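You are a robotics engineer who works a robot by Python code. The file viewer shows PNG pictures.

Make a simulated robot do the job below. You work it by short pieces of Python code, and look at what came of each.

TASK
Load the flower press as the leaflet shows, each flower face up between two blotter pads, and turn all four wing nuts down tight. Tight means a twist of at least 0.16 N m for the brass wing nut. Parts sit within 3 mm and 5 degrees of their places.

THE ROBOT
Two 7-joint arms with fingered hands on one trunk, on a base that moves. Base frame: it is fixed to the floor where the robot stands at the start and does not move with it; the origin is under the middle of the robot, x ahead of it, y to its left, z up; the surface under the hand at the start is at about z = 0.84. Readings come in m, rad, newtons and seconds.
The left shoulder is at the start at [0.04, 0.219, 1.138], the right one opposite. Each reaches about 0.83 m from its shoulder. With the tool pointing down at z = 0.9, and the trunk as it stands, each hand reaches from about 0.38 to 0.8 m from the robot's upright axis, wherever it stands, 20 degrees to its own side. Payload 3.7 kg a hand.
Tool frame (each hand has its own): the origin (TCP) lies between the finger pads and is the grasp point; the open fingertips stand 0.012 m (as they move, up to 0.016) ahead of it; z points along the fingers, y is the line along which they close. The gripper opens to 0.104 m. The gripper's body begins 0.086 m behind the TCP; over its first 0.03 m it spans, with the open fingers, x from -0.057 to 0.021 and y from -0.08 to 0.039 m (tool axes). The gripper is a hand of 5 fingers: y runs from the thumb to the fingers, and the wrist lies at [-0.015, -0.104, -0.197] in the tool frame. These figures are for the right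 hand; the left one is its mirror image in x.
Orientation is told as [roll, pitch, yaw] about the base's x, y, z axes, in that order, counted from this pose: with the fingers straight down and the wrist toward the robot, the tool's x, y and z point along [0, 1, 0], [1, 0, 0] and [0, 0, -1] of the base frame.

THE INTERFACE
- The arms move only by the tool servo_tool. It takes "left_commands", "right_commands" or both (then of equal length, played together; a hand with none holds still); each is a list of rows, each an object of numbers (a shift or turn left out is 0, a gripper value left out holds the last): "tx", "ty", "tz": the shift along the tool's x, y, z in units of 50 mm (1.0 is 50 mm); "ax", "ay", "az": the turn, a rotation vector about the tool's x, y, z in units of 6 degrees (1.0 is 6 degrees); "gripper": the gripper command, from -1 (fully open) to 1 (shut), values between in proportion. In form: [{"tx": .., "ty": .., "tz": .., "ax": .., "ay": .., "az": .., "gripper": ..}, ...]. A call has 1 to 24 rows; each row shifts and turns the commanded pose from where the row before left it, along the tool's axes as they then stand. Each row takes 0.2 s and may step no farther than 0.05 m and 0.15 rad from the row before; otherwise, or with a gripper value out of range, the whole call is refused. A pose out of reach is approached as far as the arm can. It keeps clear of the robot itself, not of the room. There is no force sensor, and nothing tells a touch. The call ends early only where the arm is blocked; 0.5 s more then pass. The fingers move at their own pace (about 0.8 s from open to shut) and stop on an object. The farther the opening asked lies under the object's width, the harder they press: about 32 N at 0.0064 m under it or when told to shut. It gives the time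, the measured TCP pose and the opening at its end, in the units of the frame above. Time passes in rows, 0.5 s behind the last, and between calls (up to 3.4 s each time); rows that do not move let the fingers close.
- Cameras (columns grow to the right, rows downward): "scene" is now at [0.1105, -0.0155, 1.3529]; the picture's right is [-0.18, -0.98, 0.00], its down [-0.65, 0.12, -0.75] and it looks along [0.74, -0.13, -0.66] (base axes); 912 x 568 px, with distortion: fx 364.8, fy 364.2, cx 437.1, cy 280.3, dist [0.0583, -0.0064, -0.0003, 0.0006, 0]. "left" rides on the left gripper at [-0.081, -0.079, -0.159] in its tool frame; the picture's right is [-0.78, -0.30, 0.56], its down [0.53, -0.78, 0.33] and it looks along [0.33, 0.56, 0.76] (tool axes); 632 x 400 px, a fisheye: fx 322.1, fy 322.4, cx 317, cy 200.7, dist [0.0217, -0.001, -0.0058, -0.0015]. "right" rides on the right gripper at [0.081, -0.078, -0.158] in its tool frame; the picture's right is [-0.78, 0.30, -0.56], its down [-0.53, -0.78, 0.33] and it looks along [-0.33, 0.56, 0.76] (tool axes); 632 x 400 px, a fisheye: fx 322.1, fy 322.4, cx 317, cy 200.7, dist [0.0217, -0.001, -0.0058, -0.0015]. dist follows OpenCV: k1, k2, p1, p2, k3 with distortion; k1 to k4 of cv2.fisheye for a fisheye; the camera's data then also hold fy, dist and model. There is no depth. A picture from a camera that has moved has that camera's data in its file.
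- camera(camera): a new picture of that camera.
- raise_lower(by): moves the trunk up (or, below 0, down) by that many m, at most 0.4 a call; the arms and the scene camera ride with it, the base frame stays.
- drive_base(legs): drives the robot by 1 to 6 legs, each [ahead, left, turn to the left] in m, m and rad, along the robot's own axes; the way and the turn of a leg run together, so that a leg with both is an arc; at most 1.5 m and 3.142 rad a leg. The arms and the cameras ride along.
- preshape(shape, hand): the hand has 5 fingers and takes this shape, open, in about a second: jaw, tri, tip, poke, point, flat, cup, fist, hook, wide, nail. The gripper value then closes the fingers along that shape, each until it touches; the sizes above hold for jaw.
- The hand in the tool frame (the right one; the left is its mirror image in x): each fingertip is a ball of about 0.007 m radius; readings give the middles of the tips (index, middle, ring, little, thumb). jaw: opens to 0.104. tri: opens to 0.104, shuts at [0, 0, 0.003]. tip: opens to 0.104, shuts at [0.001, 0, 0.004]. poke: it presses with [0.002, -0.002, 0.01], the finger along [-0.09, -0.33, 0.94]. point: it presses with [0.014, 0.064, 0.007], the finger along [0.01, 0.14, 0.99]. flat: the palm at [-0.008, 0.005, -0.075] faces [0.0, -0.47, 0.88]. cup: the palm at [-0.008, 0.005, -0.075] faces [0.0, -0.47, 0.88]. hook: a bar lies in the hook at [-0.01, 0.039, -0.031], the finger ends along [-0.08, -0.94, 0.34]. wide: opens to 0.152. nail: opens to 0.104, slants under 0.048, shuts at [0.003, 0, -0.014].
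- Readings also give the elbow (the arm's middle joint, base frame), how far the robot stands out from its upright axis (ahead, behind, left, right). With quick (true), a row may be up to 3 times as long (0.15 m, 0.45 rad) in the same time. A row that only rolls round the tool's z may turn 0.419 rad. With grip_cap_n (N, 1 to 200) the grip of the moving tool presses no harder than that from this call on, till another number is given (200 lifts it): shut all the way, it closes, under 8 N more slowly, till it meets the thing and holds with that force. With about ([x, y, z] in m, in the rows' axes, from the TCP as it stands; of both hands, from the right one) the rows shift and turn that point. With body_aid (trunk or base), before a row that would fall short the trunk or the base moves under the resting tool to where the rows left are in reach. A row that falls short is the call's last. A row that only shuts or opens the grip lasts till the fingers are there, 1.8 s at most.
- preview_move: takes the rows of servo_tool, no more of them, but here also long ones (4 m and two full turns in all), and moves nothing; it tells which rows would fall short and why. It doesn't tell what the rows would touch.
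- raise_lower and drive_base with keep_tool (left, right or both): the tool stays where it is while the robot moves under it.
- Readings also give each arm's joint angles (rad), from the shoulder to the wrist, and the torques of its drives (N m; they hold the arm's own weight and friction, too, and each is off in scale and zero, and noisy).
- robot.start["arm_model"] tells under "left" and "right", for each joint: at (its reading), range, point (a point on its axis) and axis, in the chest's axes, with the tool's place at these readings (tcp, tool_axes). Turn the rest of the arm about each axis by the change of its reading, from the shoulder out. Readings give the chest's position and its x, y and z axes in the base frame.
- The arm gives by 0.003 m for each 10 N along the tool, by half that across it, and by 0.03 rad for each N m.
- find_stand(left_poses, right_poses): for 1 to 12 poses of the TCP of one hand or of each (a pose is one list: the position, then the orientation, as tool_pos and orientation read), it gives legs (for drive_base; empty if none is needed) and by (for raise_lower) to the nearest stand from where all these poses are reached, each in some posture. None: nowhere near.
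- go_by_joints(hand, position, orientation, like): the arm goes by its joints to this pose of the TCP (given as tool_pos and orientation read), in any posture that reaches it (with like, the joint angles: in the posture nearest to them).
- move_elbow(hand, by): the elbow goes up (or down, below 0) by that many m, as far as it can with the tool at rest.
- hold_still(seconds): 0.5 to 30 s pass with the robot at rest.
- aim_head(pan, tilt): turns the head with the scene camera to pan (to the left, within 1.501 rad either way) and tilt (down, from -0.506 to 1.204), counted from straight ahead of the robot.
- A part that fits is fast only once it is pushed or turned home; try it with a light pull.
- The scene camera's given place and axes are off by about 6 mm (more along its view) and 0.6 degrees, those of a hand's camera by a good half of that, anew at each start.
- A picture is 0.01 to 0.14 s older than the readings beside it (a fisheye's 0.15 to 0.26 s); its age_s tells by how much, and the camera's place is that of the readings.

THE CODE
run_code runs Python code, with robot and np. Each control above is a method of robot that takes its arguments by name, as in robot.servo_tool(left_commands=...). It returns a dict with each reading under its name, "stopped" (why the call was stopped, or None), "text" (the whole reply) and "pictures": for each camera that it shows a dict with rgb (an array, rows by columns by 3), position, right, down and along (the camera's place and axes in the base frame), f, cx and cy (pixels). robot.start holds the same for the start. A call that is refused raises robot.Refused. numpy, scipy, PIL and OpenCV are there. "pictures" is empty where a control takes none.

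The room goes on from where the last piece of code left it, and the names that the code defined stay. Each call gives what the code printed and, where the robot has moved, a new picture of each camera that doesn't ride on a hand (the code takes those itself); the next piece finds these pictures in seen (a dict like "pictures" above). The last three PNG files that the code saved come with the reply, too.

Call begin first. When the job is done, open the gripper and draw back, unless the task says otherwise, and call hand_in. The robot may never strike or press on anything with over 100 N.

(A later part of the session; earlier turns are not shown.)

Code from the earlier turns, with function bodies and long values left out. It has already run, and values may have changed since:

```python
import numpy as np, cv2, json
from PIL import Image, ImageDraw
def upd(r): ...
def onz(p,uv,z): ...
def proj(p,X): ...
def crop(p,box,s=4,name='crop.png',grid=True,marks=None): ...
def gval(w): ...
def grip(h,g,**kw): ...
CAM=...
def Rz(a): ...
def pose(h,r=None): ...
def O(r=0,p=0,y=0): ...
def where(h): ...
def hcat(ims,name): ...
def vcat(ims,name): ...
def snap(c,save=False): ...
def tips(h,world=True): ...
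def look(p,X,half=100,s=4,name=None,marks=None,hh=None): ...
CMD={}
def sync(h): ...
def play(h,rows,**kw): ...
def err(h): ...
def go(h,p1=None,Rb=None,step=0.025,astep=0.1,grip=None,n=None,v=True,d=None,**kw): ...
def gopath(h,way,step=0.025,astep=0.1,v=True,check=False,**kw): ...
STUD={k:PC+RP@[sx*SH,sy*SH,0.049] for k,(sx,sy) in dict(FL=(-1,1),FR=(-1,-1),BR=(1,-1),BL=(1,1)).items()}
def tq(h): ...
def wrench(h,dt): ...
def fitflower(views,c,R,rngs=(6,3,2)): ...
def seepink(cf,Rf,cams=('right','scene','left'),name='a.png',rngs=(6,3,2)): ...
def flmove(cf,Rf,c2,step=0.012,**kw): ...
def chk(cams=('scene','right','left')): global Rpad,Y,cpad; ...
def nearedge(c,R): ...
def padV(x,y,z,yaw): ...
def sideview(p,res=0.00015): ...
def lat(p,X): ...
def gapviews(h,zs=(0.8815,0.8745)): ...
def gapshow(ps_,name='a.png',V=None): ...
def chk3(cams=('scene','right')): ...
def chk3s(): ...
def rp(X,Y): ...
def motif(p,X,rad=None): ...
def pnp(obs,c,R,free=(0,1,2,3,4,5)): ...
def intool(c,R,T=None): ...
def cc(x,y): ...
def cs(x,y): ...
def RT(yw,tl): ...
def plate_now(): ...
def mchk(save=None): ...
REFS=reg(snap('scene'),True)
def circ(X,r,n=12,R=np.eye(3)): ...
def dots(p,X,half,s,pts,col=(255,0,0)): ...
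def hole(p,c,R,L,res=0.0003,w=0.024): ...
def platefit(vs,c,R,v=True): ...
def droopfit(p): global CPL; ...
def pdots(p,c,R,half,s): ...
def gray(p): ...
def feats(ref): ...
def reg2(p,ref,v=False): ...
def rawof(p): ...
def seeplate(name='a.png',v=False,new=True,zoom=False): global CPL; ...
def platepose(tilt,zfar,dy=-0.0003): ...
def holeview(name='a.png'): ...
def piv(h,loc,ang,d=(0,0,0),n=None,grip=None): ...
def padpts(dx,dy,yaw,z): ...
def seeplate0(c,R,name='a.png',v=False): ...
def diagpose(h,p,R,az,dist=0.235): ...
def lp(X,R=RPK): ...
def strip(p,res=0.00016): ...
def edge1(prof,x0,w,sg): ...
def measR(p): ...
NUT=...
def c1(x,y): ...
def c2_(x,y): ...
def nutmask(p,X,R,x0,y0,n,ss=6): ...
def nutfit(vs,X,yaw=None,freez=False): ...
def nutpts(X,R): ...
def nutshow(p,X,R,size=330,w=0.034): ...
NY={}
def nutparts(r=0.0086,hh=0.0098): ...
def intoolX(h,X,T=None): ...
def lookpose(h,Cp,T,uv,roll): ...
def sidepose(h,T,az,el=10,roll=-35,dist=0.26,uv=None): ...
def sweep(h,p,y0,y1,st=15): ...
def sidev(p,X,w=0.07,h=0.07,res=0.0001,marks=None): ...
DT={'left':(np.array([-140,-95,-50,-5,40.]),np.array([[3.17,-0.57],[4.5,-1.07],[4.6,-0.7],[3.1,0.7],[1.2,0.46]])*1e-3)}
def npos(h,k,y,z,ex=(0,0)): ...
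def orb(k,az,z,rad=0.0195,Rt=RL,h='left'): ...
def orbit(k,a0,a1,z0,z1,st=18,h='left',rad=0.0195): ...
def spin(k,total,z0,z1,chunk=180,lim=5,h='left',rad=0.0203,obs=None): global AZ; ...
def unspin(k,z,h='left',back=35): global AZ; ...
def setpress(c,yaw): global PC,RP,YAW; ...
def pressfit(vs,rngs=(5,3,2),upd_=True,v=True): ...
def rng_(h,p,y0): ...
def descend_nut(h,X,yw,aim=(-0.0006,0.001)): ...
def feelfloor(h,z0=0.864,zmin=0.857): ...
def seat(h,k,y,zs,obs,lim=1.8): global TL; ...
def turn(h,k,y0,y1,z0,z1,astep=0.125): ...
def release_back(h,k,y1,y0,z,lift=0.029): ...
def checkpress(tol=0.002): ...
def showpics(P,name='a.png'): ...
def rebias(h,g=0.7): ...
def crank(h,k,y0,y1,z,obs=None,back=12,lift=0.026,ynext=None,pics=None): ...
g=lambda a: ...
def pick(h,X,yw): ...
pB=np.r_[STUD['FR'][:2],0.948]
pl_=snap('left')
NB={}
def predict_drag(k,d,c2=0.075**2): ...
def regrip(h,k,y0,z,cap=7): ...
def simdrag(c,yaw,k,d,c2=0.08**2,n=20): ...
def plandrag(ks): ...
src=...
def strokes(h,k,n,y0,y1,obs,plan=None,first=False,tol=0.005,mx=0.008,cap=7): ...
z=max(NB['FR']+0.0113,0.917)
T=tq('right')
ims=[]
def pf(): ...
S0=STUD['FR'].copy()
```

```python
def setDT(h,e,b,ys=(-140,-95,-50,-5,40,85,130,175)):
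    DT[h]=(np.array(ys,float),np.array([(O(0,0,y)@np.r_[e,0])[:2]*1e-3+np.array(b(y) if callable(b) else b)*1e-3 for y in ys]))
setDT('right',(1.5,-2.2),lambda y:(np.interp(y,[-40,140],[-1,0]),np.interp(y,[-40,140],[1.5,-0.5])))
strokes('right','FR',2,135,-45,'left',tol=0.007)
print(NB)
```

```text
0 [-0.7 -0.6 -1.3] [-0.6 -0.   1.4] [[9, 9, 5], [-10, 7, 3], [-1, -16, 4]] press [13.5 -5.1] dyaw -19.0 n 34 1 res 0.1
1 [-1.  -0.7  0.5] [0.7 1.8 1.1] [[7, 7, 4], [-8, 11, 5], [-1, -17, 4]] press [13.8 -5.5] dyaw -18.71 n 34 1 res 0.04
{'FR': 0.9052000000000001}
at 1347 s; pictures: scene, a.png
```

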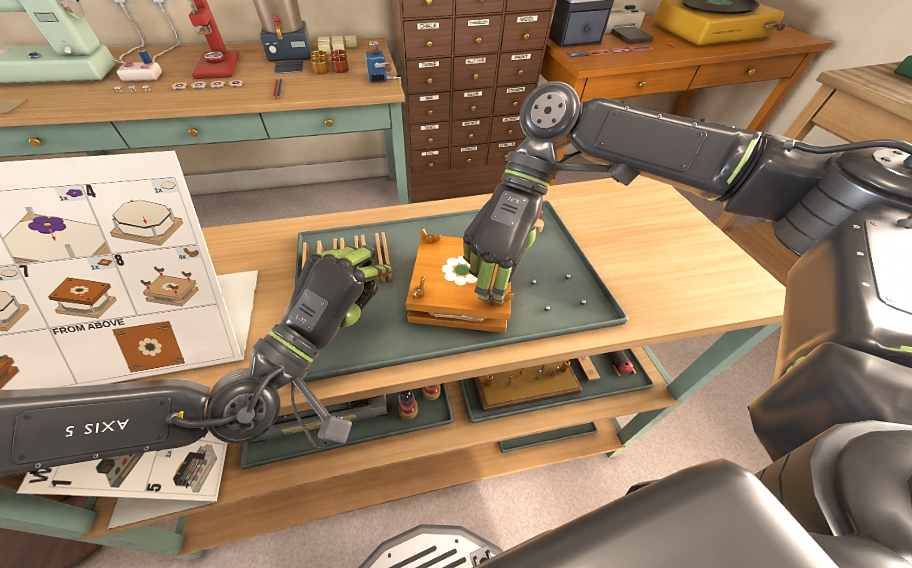

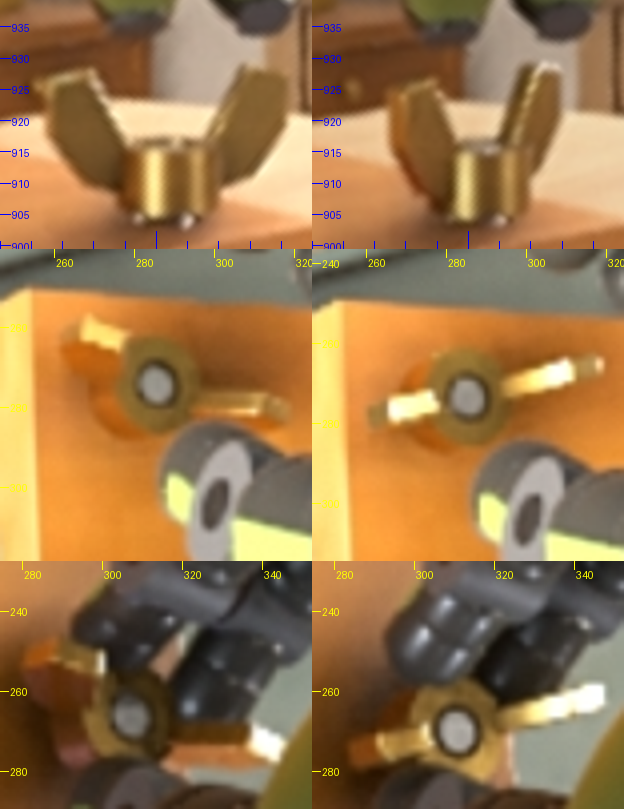

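```python
go('right',d=(0,0,0.025),step=0.012)
W_=[((0.58,-0.10,0.98),O(0,0,60)),((0.68,-0.17,0.96),O(0,0,0)),((0.734,-0.2007,0.94),O(0,0,-41))]
gopath('right',W_,step=0.03,astep=0.14,check=True);rebias('right',0.8)
grip('right',gval(0.023),grip_cap_n=7)
go('right',(0.734,-0.2007,0.91),step=0.012);rebias('right')
upd(robot.hold_still(seconds=1.0));pr_=snap('right')
X,yw=nutfit([pr_],NUT['D'],NY['D']);print(X,yw,intoolX('right',X))
hcat([nutshow(pr_,X,Rz(yw),600,0.05),Image.fromarray(pr_['rgb'])],'a.png')
```

```text
right cmd [ 0.4915 -0.0334  0.971 ] err [ 0.2 -0.8  0. ] [ 0.1  0.6 -0.8] open 0.0238
right cmd [ 0.734  -0.2007  0.94  ] err [-3.6 -6.  -4.3] [ 0.3  0.5 -1.1] open 0.0238
right open 0.0212
right cmd [ 0.734  -0.2007  0.91  ] err [0.7 0.9 1.8] [ 0.1  0.7 -0.8] open 0.0211
[ 0.7347 -0.2028  0.849 ] 55.421247955413406 [-1.9  2.7 62.7]
at 1356 s; pictures: scene, a.png
```

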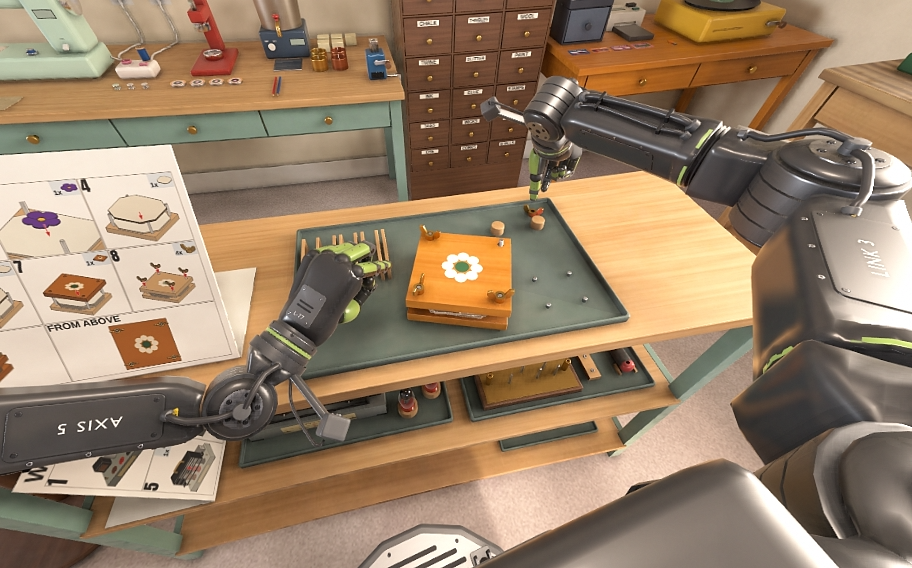

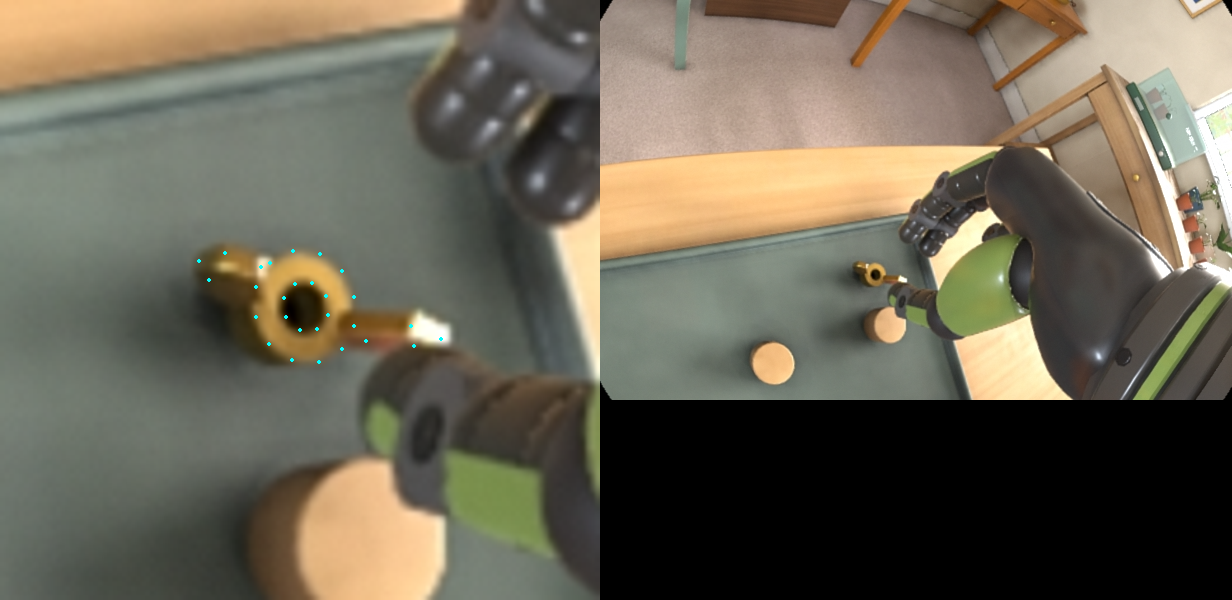

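```python
pick('right',X,yw)
```

```text
right cmd [ 0.7345 -0.2001  0.9113] err [ 0.   0.1 -1. ] [ 0.3  0.7 -0.8] open 0.0211
right cmd [ 0.7347 -0.2025  0.878 ] err [-1.  -0.4  0.2] [ 0.3  0.7 -0.8] open 0.0211
nut [ 0.7344 -0.2039  0.849 ] 55.4 [-0.1  1.6 29.2]
[ 0.7351 -0.2023  0.869 ] [-0.2  0.1  0.9]
0.865 [ 0.7338 -0.2023  0.8638] [ 0.7 -0.  -0.4]
0.864 [ 0.7326 -0.2022  0.8622] [0.2 0.2 0.3]
0.863 [ 0.7337 -0.2018  0.8633] [ 0.3 -0.  -0. ]
0.862 [ 0.7338 -0.2018  0.8632] [ 0.7  0.  -0.2]
0.861 [ 0.7338 -0.2017  0.8633] [ 1.1 -0.2 -1. ]
0.86 [ 0.7312 -0.2035  0.8603] [ 1.1  0.5 -0.2]
0.859 [ 0.734  -0.2028  0.861 ] [ 0.8 -0.6  0.8]
0.858 [ 0.7341 -0.2026  0.8609] [ 0.8 -0.7  0.9]
0.857 [ 0.7345 -0.2026  0.8605] [-0.2 -1.2  4.4]
[ 0.7357 -0.2     0.849 ] 54.865313944143345 [ 2.7 -0.8 11.5]
right cmd [ 0.7341 -0.2028  0.8588] err [-0.1  0.6  0.9] [ 0.2  0.6 -0.7] open 0.0231
right open 0.0097
[[ 0.0094  0.0105  0.0035]
 [-0.0088  0.0099  0.0037]
 [-0.0001 -0.0131  0.0032]]
right cmd [ 0.7341 -0.2028  0.8708] err [0.3 0.1 0.4] [ 0.3  0.7 -0.7] open 0.0098
[[ 0.009   0.0125  0.0036]
 [-0.0088  0.0099  0.0037]
 [-0.0001 -0.0131  0.0032]]
at 1369 s; pictures: scene, a.png
```

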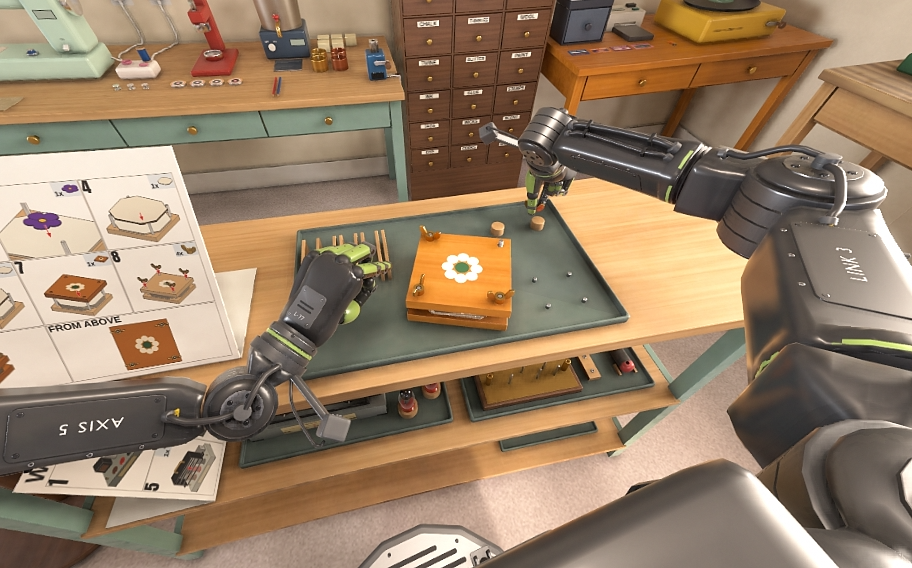

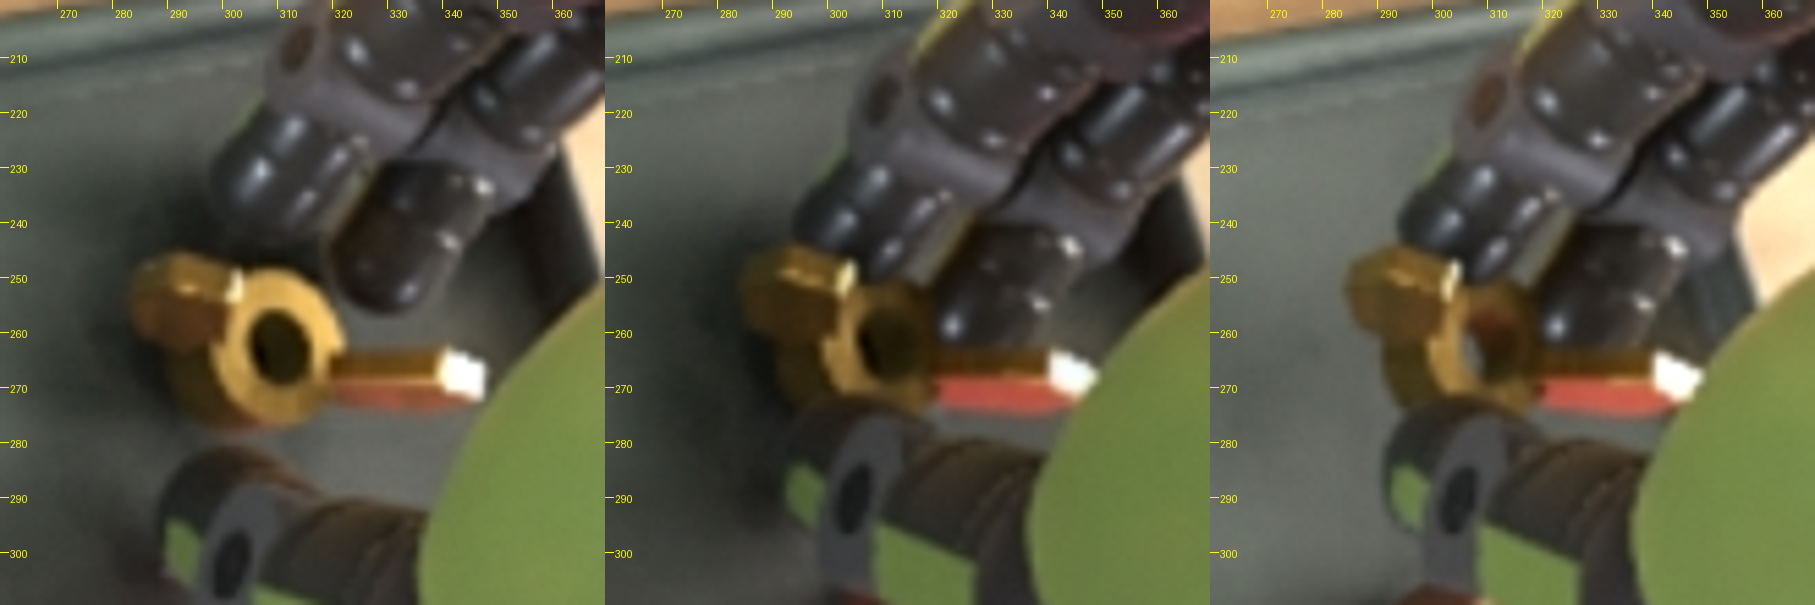

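```python
go('right',np.r_[CMD['right'][0][:2],0.965],step=0.012)
checkpress();print(STUD['BR'])
OBB=sidepose('left',STUD['BR']+[0,0,0.003],137,10,40,0.32);print(OBB[0],OBB[0]+OBB[1]@CAM['left'][0])
zmin=min((OBB[0]+OBB[1]@np.array([x,y,z]))[2] for x in(-0.023,0.058) for y in(-0.055,0.041) for z in(-0.06,0.01));print('zmin',zmin);assert zmin>0.945
rebias('left',1.0);gopath('left',[OBB],step=0.02,check=True)
pB=np.r_[STUD['BR'][:2],0.951]
gopath('right',[((0.66,-0.13,0.965),O(0,0,20)),(pB+[0,0,0.01],O(0,0,80)),(pB,O(0,0,140))],step=0.02,astep=0.13,check=True);rebias('right',0.8)
go('right',pB)
print(sweep('right',pB-[0,0,0.03],140,-45))
upd(robot.hold_still(seconds=0.8));pr_=snap('right');pl_=snap('left')
hcat([sidev(pl_,STUD['BR']+[0,0,0.005],0.06,0.06,0.0001),crop(pr_,(268,235,338,295),10,None,marks=proj(pr_,[STUD['BR']]))],'a.png')
```

```text
right cmd [ 0.7341 -0.2028  0.965 ] err [ 0.4 -0.2  0.7] [ 0.2  0.6 -0.7] open 0.0098
press [13.2 -5.2] dyaw -18.53 n 53 1 res 0.1
[ 0.6086 -0.0787  0.9163]
[0.5704 0.1128 0.9982] [0.3781 0.1362 0.9749]
zmin 0.9408116505427686
Traceback (most recent call last):
  File "code217", line 4, in <module>
    zmin=min((OBB[0]+OBB[1]@np.array([x,y,z]))[2] for x in(-0.023,0.058) for y in(-0.055,0.041) for z in(-0.06,0.01));print('zmin',zmin);assert zmin>0.945
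                                                                                                                                                ^^^^^^^^^^
AssertionError
at 1371 s; pictures: scene
```

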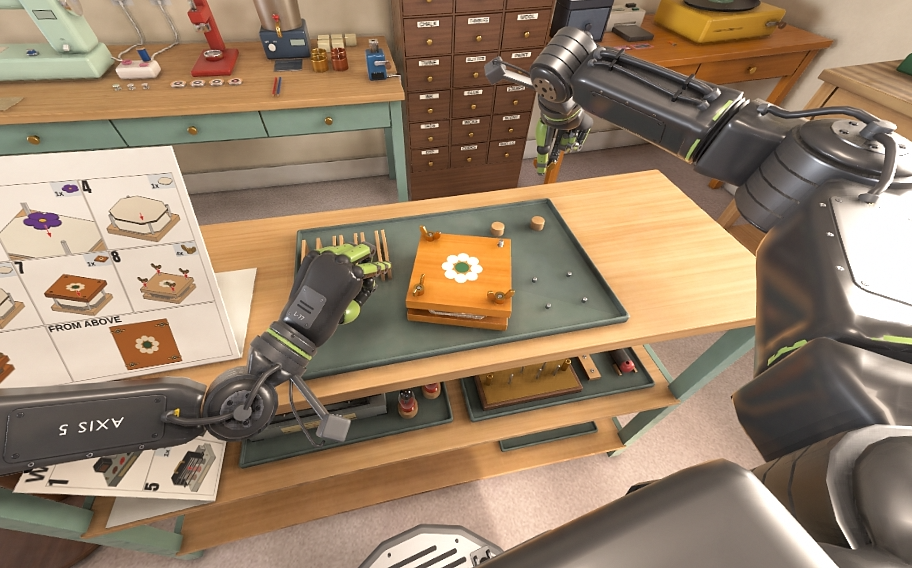

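```python
OBB=(OBB[0]+[0,0,0.01],OBB[1])
rebias('left',1.0);gopath('left',[(CMD['left'][0]+[0,0,0.025],CMD['left'][1]),OBB],step=0.02,check=True)
pB=np.r_[STUD['BR'][:2],0.951]
gopath('right',[((0.66,-0.13,0.965),O(0,0,20)),(pB+[0,0,0.01],O(0,0,80)),(pB,O(0,0,140))],step=0.02,astep=0.13,check=True);rebias('right',0.8)
go('right',pB)
print(sweep('right',pB-[0,0,0.03],140,-45))
upd(robot.hold_still(seconds=0.8));pr_=snap('right');pl_=snap('left')
hcat([sidev(pl_,STUD['BR']+[0,0,0.005],0.06,0.06,0.0001),crop(pr_,(268,235,338,295),10,None,marks=proj(pr_,[STUD['BR']]))],'a.png')
```

```text
left cmd [0.5704 0.1128 1.0082] err [-1.5  1.3  0.4] [-0.  -0.1  0.2] open 0.0004
right cmd [ 0.6086 -0.0787  0.951 ] err [3.  1.3 3.2] [ 0.1  0.3 -0.8] open 0.0098
right cmd [ 0.6086 -0.0787  0.951 ] err [-0.8  3.4 -0.8] [ 0.1  0.5 -0.8] open 0.0094
every row is in reach
at 1380 s; pictures: scene, a.png
```

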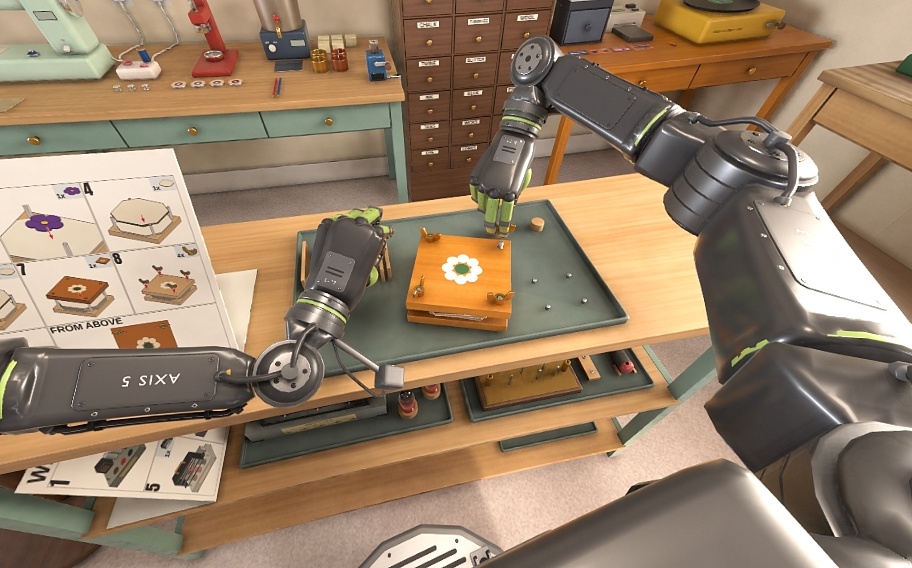

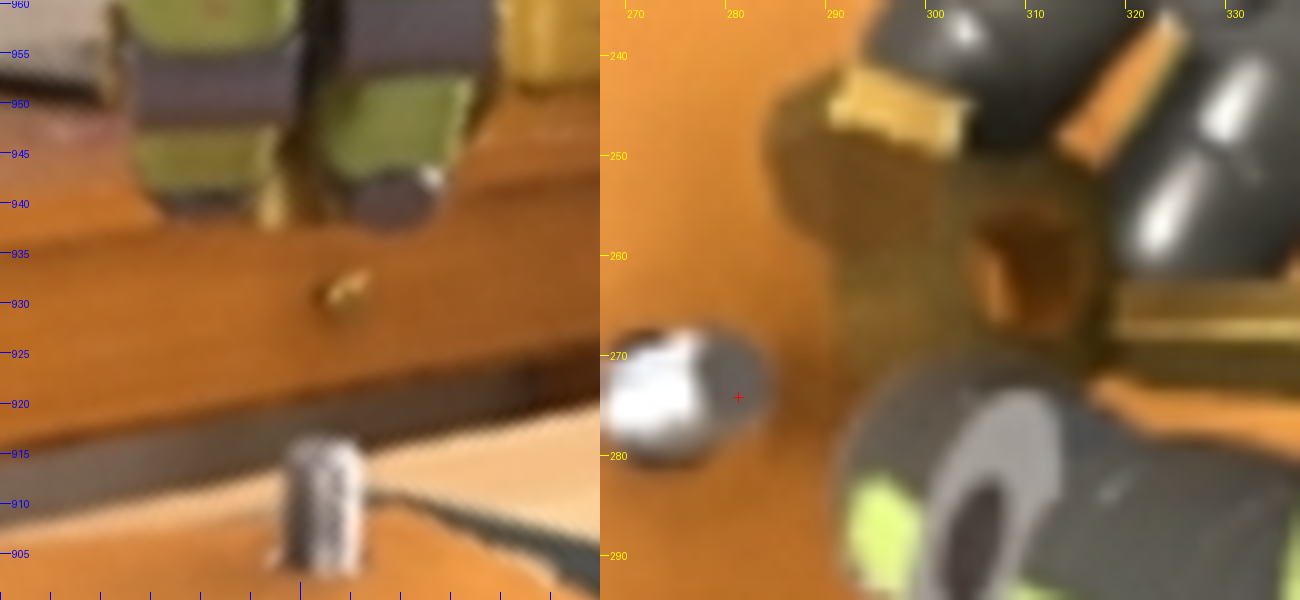

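```python
import inspect
import dis
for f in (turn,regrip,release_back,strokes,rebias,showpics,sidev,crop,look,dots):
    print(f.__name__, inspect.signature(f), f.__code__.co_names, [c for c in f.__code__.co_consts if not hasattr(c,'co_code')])
pr_=snap('right');pl_=snap('left')
print(pose('right'),err('right'))
a=Image.fromarray(pr_['rgb']).crop((240,200,380,320)).resize((980,840),Image.BICUBIC);a.save('a.png')
b=sidev(pl_,STUD['BR']+[0,0,0.012],0.07,0.07,0.0001);print(type(b))
b.save('b.png') if hasattr(b,'save') else Image.fromarray(b).save('b.png')
print(proj(pr_,STUD['BR']))
```

```text
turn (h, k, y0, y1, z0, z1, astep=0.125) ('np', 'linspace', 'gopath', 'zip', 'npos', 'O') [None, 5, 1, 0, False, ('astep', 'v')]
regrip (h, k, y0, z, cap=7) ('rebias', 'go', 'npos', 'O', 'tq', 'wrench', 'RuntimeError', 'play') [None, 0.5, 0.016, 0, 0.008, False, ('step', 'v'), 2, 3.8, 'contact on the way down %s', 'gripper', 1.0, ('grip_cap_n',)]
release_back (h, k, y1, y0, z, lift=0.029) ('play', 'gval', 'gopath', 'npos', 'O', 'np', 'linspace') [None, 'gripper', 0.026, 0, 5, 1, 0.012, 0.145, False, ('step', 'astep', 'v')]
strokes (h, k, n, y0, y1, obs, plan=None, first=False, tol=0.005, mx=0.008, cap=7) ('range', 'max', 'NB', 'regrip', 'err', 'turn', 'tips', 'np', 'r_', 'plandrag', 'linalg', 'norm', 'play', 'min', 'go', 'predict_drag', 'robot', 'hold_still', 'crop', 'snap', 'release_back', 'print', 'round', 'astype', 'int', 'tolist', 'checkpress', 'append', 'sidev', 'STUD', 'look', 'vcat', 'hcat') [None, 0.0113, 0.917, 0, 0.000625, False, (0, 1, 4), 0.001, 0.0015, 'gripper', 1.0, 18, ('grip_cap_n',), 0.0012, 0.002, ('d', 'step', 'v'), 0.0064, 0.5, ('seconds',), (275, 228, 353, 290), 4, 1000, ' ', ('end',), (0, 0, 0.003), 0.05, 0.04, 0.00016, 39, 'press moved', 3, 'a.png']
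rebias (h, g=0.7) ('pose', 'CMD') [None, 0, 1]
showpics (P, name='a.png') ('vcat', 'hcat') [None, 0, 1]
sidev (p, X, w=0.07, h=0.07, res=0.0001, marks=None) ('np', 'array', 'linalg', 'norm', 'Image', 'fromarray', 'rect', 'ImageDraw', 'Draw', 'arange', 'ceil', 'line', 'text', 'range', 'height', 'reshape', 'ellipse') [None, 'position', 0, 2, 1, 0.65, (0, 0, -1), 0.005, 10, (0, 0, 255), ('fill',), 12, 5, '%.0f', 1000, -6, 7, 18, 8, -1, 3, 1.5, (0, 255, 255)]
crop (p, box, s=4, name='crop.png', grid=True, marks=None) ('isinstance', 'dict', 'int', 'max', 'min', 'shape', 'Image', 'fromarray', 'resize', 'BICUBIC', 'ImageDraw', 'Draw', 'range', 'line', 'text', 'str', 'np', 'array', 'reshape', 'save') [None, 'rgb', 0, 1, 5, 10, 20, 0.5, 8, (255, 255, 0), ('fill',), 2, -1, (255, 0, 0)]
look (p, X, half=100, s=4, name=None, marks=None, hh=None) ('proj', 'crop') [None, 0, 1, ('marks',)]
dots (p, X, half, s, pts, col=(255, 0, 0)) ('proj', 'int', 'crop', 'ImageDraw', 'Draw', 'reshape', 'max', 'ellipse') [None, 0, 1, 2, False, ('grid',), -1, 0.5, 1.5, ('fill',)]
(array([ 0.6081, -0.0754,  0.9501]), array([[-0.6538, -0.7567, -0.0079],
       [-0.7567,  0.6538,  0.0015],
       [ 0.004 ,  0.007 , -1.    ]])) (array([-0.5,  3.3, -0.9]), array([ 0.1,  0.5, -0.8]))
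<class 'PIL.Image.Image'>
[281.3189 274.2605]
at 1380 s; pictures: a.png, b.png
```

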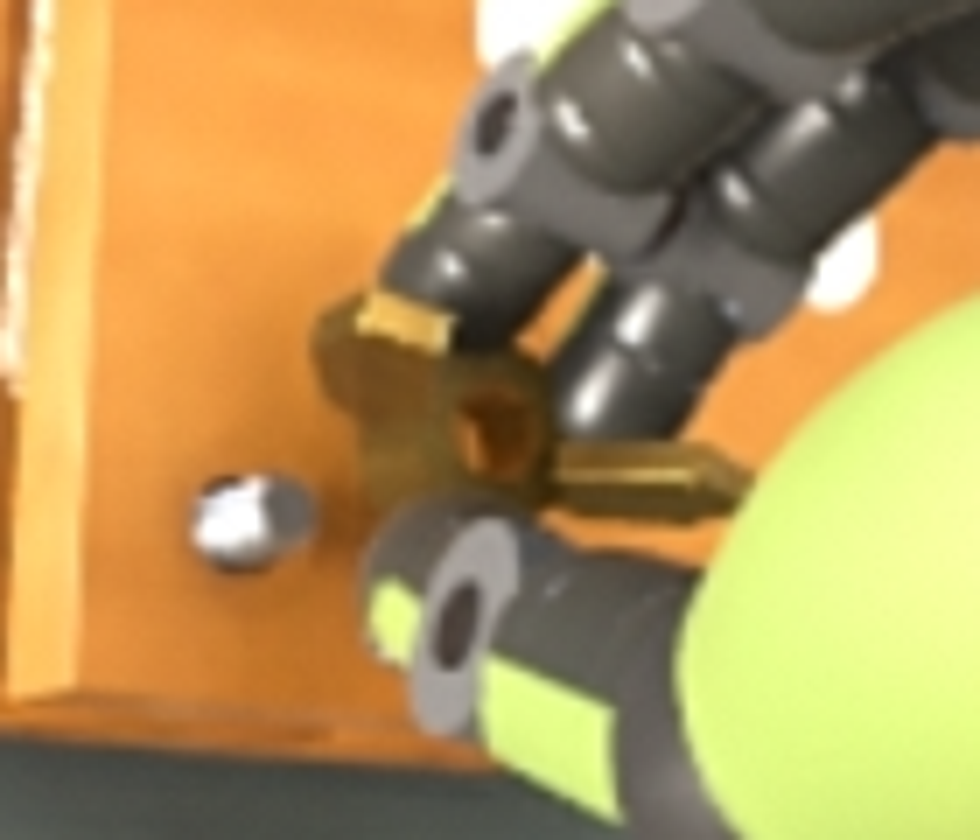

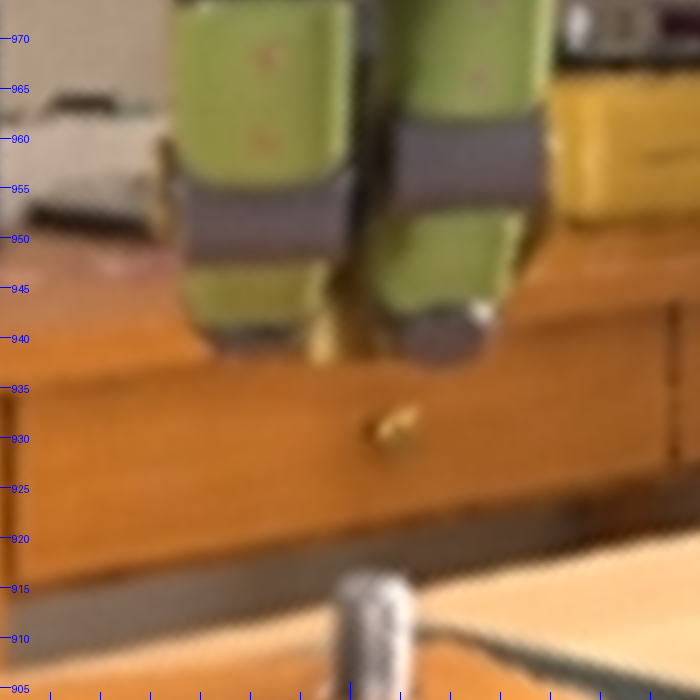

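```python
hole=(310.3,261.3);st=(280.5,272.8)
for zt in (0.948,0.9493,0.9505):
    H=onz(pr_,hole,zt);S=onz(pr_,st,0.9163)
    print(zt,H,S,(H-S)*1e3)
T,R=pr_['tool'];print('hub in tool',R.T@(onz(pr_,hole,0.9493)-T)*1e3)
print(tips('right'))
print(pr_['position'],pl_['position'])
```

```text
0.948 [ 0.6065 -0.0746  0.948 ] [ 0.6075 -0.079   0.9163] [-0.919   4.3794 31.7   ]
0.9493 [ 0.6066 -0.0755  0.9493] [ 0.6075 -0.079   0.9163] [-0.8651  3.469  33.    ]
0.9505 [ 0.6066 -0.0763  0.9505] [ 0.6075 -0.079   0.9163] [-0.8154  2.6286 34.2   ]
hub in tool [1.0965 1.0359 0.8117]
Traceback (most recent call last):
  File "code221", line 6, in <module>
    print(tips('right'))
          ~~~~^^^^^^^^^
IndexError: only integers, slices (`:`), ellipsis (`...`), numpy.newaxis (`None`) and integer or boolean arrays are valid indices
at 1380 s; pictures: none, as the robot has not moved
```

```python
p=CMD['right'][0].copy()+[0.0009,-0.0040,0]
go('right',p)
p[2]=0.935
go('right',p,step=0.005)
upd(robot.hold_still(seconds=0.5))
pr_=snap('right');pl_=snap('left')
print(pose('right')[0],err('right'))
a=Image.fromarray(pr_['rgb']).crop((260,220,360,305)).resize((1000,850),Image.BICUBIC);a.save('a.png')
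sidev(pl_,STUD['BR']+[0,0,0.006],0.06,0.05,0.00008).save('b.png')
print(proj(pr_,STUD['BR']),proj(pr_,[0.6075,-0.079,0.9163]))
```

```text
Traceback (most recent call last):
  File "code222", line 2, in <module>
    go('right',p)
    ~~^^^^^^^^^^^
IndexError: only integers, slices (`:`), ellipsis (`...`), numpy.newaxis (`None`) and integer or boolean arrays are valid indices
at 1381 s; pictures: scene
```

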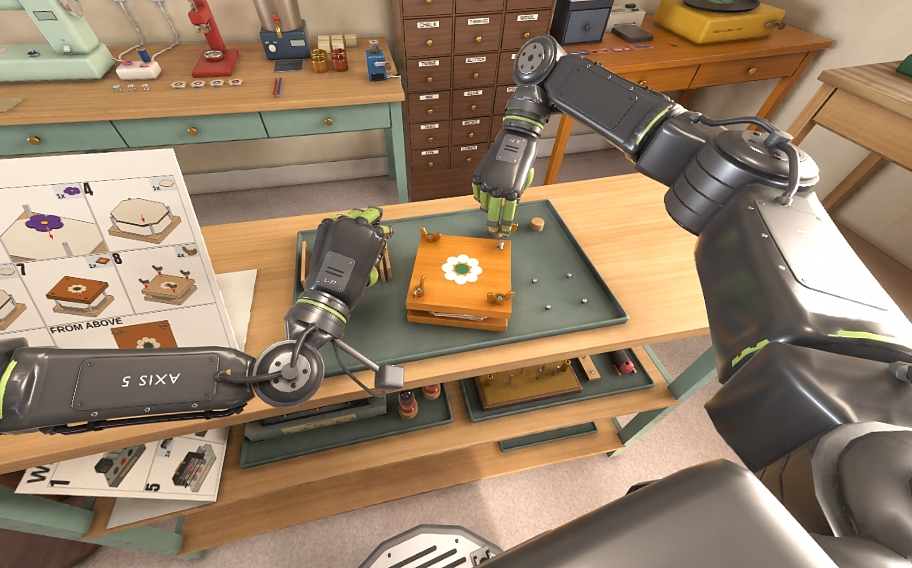

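```python
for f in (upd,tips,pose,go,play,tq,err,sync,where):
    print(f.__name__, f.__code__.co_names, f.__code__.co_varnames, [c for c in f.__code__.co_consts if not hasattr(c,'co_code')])
import types
G=globals()
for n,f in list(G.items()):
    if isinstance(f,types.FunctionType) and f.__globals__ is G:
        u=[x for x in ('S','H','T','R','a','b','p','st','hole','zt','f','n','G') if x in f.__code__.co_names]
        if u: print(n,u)
dis.dis(upd)
```

```text
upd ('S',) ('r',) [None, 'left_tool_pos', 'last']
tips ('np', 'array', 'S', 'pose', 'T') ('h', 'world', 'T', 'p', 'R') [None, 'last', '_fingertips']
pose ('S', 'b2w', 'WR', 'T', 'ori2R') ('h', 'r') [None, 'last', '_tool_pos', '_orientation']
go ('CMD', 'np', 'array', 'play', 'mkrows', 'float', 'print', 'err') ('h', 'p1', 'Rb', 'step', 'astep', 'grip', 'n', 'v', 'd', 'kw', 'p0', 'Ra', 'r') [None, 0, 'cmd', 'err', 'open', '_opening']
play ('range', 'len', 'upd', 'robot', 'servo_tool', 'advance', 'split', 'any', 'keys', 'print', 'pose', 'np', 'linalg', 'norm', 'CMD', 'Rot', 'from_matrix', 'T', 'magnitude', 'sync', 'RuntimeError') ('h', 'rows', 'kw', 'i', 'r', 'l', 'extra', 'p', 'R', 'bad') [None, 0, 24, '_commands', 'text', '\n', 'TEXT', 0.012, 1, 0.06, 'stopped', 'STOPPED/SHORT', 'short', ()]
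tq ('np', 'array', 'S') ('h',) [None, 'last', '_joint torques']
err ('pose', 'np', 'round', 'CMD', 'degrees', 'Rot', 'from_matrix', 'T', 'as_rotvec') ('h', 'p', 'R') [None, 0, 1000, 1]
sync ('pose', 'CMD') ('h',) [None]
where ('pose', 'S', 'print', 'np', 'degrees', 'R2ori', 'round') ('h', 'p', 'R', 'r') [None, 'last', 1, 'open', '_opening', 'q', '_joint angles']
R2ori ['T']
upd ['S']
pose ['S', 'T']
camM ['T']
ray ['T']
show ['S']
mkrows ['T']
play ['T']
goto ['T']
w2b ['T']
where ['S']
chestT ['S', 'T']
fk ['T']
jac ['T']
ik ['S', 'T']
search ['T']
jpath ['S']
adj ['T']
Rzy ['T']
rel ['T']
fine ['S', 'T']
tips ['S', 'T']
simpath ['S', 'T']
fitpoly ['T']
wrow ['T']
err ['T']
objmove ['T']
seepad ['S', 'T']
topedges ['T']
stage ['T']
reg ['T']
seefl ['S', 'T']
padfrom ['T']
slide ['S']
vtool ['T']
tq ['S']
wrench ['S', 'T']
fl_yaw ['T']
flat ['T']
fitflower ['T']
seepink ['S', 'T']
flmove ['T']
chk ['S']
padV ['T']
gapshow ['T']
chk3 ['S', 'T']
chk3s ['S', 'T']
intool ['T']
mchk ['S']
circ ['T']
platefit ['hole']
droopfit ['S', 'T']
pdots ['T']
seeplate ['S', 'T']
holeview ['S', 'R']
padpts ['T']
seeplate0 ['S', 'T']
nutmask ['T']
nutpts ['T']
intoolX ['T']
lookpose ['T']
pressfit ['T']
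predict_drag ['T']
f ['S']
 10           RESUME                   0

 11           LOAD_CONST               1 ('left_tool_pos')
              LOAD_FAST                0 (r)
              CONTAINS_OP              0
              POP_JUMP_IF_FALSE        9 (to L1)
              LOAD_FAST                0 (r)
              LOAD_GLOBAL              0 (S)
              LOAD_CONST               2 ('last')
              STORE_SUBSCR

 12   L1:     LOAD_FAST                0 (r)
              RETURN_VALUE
at 1381 s; pictures: none, as the robot has not moved
```

```python
ks=set()
for n_,f_ in list(globals().items()):
    if isinstance(f_,types.FunctionType) and f_.__globals__ is globals() and 'S' in f_.__code__.co_names:
        ins=list(dis.get_instructions(f_))
        for i_,x_ in enumerate(ins):
            if x_.opname=='LOAD_GLOBAL' and x_.argval=='S': ks.add(ins[i_+1].argval)
print(ks)
S={};upd(robot.hold_still(seconds=0.5))
print(CMD['right'][0],pose('right')[0])
CMD['right']=(np.array([0.6086,-0.0787,0.951])+[0.0009,-0.0040,0],CMD['right'][1]) if abs(CMD['right'][0][1]+0.0787)<2e-4 else CMD['right']
print(CMD['right'][0],err('right'))
```

```text
{'pr', 'raws', 'c3', 'vs', 'get', 'last'}
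[ 0.6086 -0.0787  0.951 ] [ 0.6101 -0.0815  0.9514]
[ 0.6095 -0.0827  0.951 ] (array([0.6, 1.2, 0.4]), array([ 0.1,  0.5, -0.8]))
at 1381 s; pictures: scene
```

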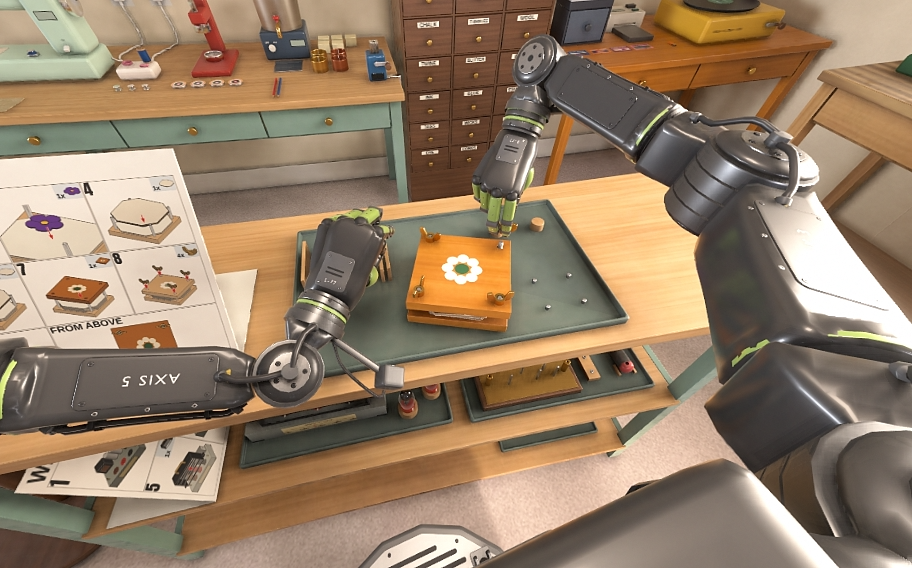

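```python
p_=CMD['right'][0].copy();p_[2]=0.935
go('right',p_,step=0.005)
upd(robot.hold_still(seconds=0.5))
pr_=snap('right');pl_=snap('left')
print(pose('right')[0],err('right'))
Image.fromarray(pr_['rgb']).crop((260,220,360,305)).resize((1000,850),Image.BICUBIC).save('a.png')
sidev(pl_,STUD['BR']+[0,0,0.006],0.06,0.05,0.00008).save('b.png')
print(proj(pr_,STUD['BR']),proj(pr_,[0.6075,-0.079,0.9163]))
```

```text
right cmd [ 0.6095 -0.0827  0.935 ] err [ 0.6  1.5 -0.9] [ 0.1  0.5 -0.8] open 0.0094
[ 0.61   -0.0815  0.9353] (array([0.5, 1.2, 0.3]), array([ 0.1,  0.5, -0.8]))
[299.5793 266.2472] [298.7237 264.7852]
at 1383 s; pictures: scene, a.png, b.png
```

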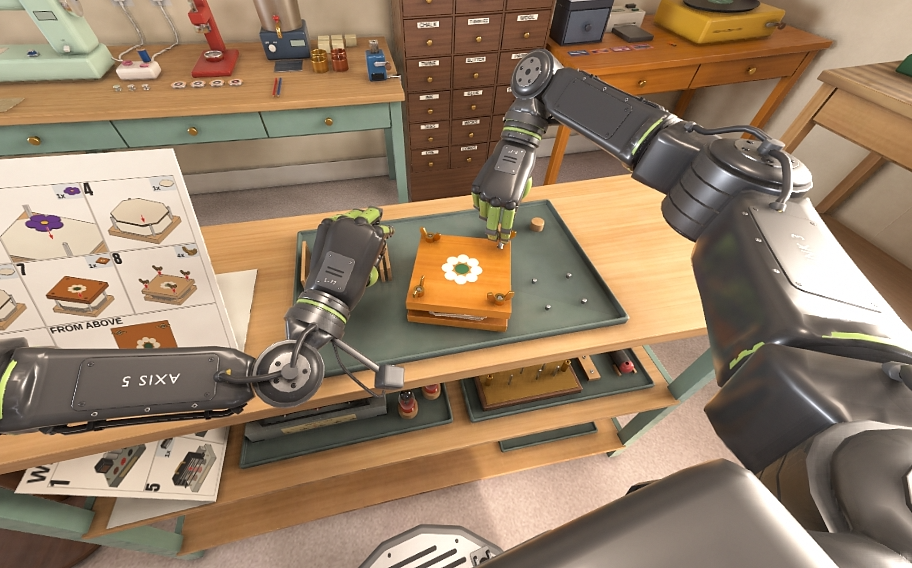

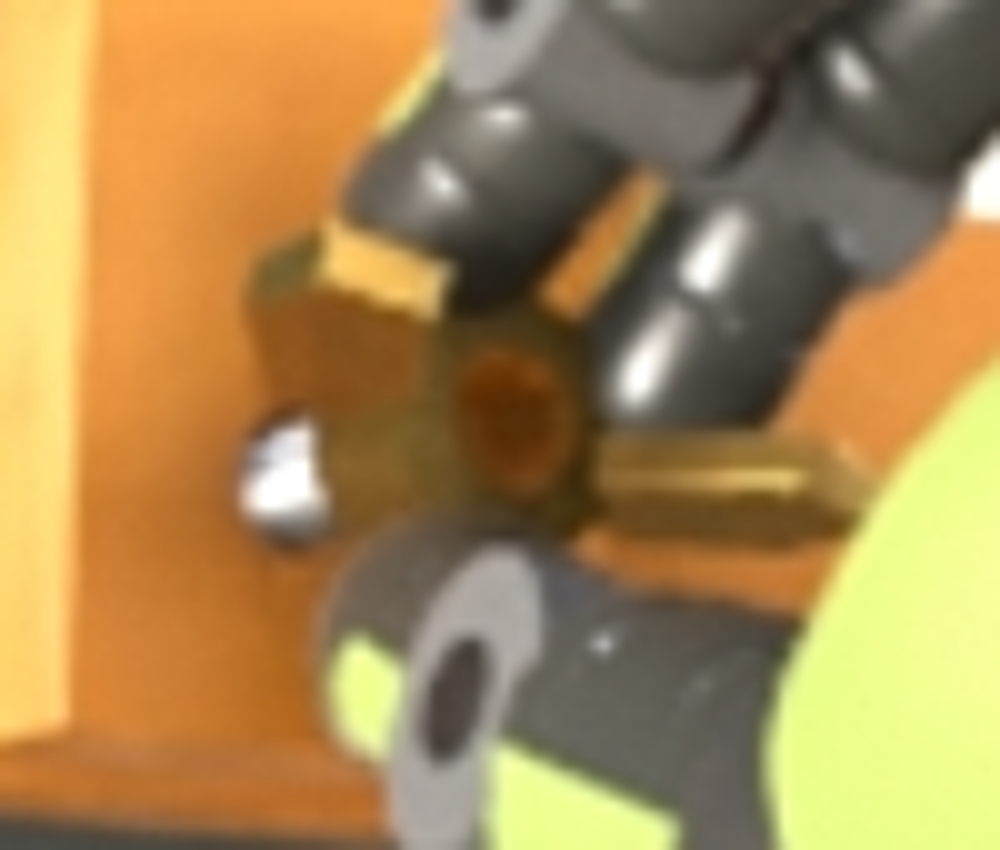

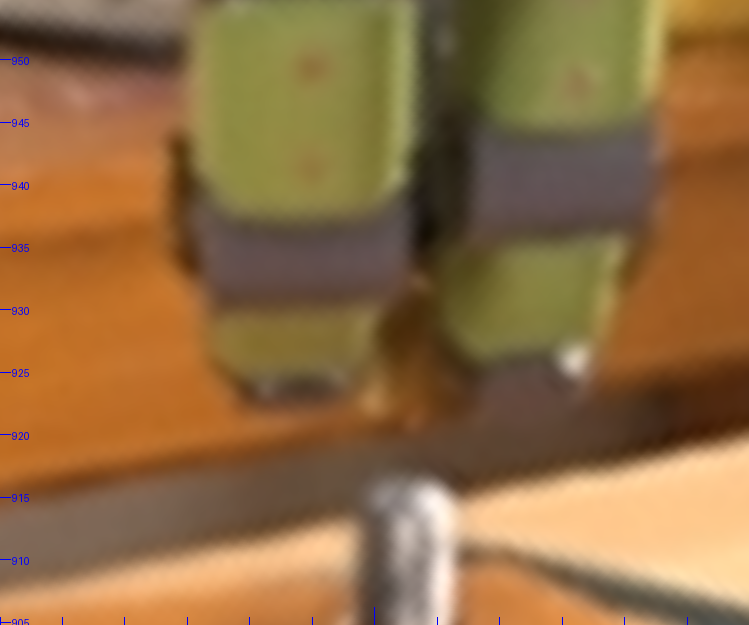

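```python
e_=(1.0,1.4)
b_=(STUD['BR'][:2]-CMD['right'][0][:2])*1e3-(O(0,0,140)@np.r_[e_,0])[:2]
print(b_)
setDT('right',e_,lambda y: b_+np.array([0,-1.2])*(140-y)/185)
print(npos('right','BR',140,0.933),CMD['right'][0])
Y_,D_=DT['right'];DT['right']=(Y_,D_+(npos('right','BR',140,0)[:2]-CMD['right'][0][:2]))
print(npos('right','BR',140,0.933))
ims=seat('right','BR',140,(0.932,0.9295,0.927,0.9255,0.9245,0.9235,0.9225,0.9215),'left')
vcat([hcat(ims[:4]),hcat(ims[4:])] if len(ims)>4 else [hcat(ims)]).save('a.png')
```

```text
[0.7835 3.8726]
[ 0.6094 -0.0827  0.933 ] [ 0.6095 -0.0827  0.935 ]
[ 0.6095 -0.0827  0.933 ]
0.932 [-0.8  1.7 -1.5] [-0.3  0.3 -0.1]
0.9295 [-1.2  0.3 -1. ] [-0.3  0.1 -0.1]
0.927 [-1.3  0.5 -0. ] [0.5 1.7 2.5]
Traceback (most recent call last):
  File "code226", line 9, in <module>
    vcat([hcat(ims[:4]),hcat(ims[4:])] if len(ims)>4 else [hcat(ims)]).save('a.png')
                                                           ~~~~^^^^^
TypeError: hcat() missing 1 required positional argument: 'name'
at 1389 s; pictures: scene
```

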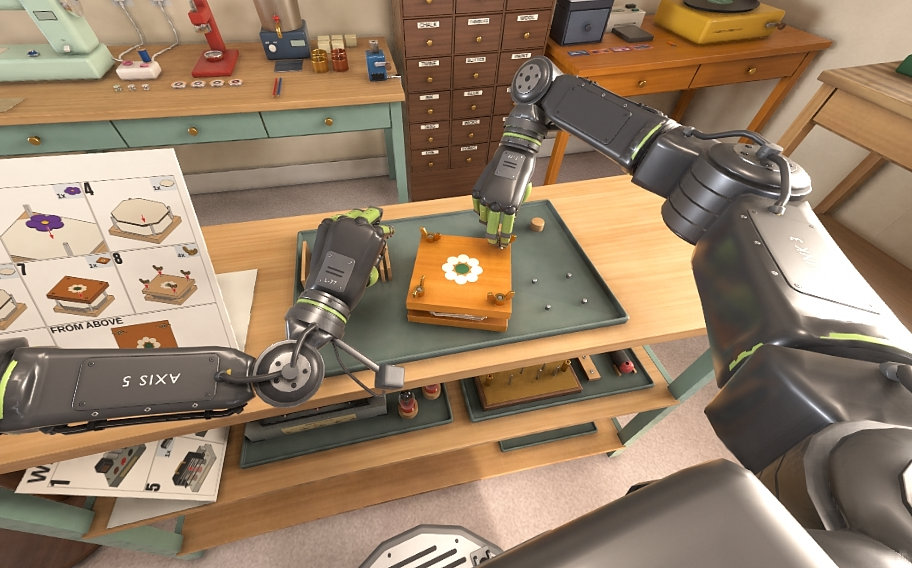

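```python
hcat(ims,'a.png')
pr_=snap('right');pl_=snap('left')
Image.fromarray(pr_['rgb']).crop((260,220,360,305)).resize((1000,850),Image.BICUBIC).save('c.png')
sidev(pl_,STUD['BR']+[0,0,0.002],0.06,0.05,0.00008).save('b.png')
print(pose('right')[0],err('right'))
```

```text
[ 0.6082 -0.0822  0.927 ] (array([-1.3,  0.5, -0. ]), array([ 0.2,  0.5, -0.9]))
at 1389 s; pictures: a.png, c.png, b.png
```

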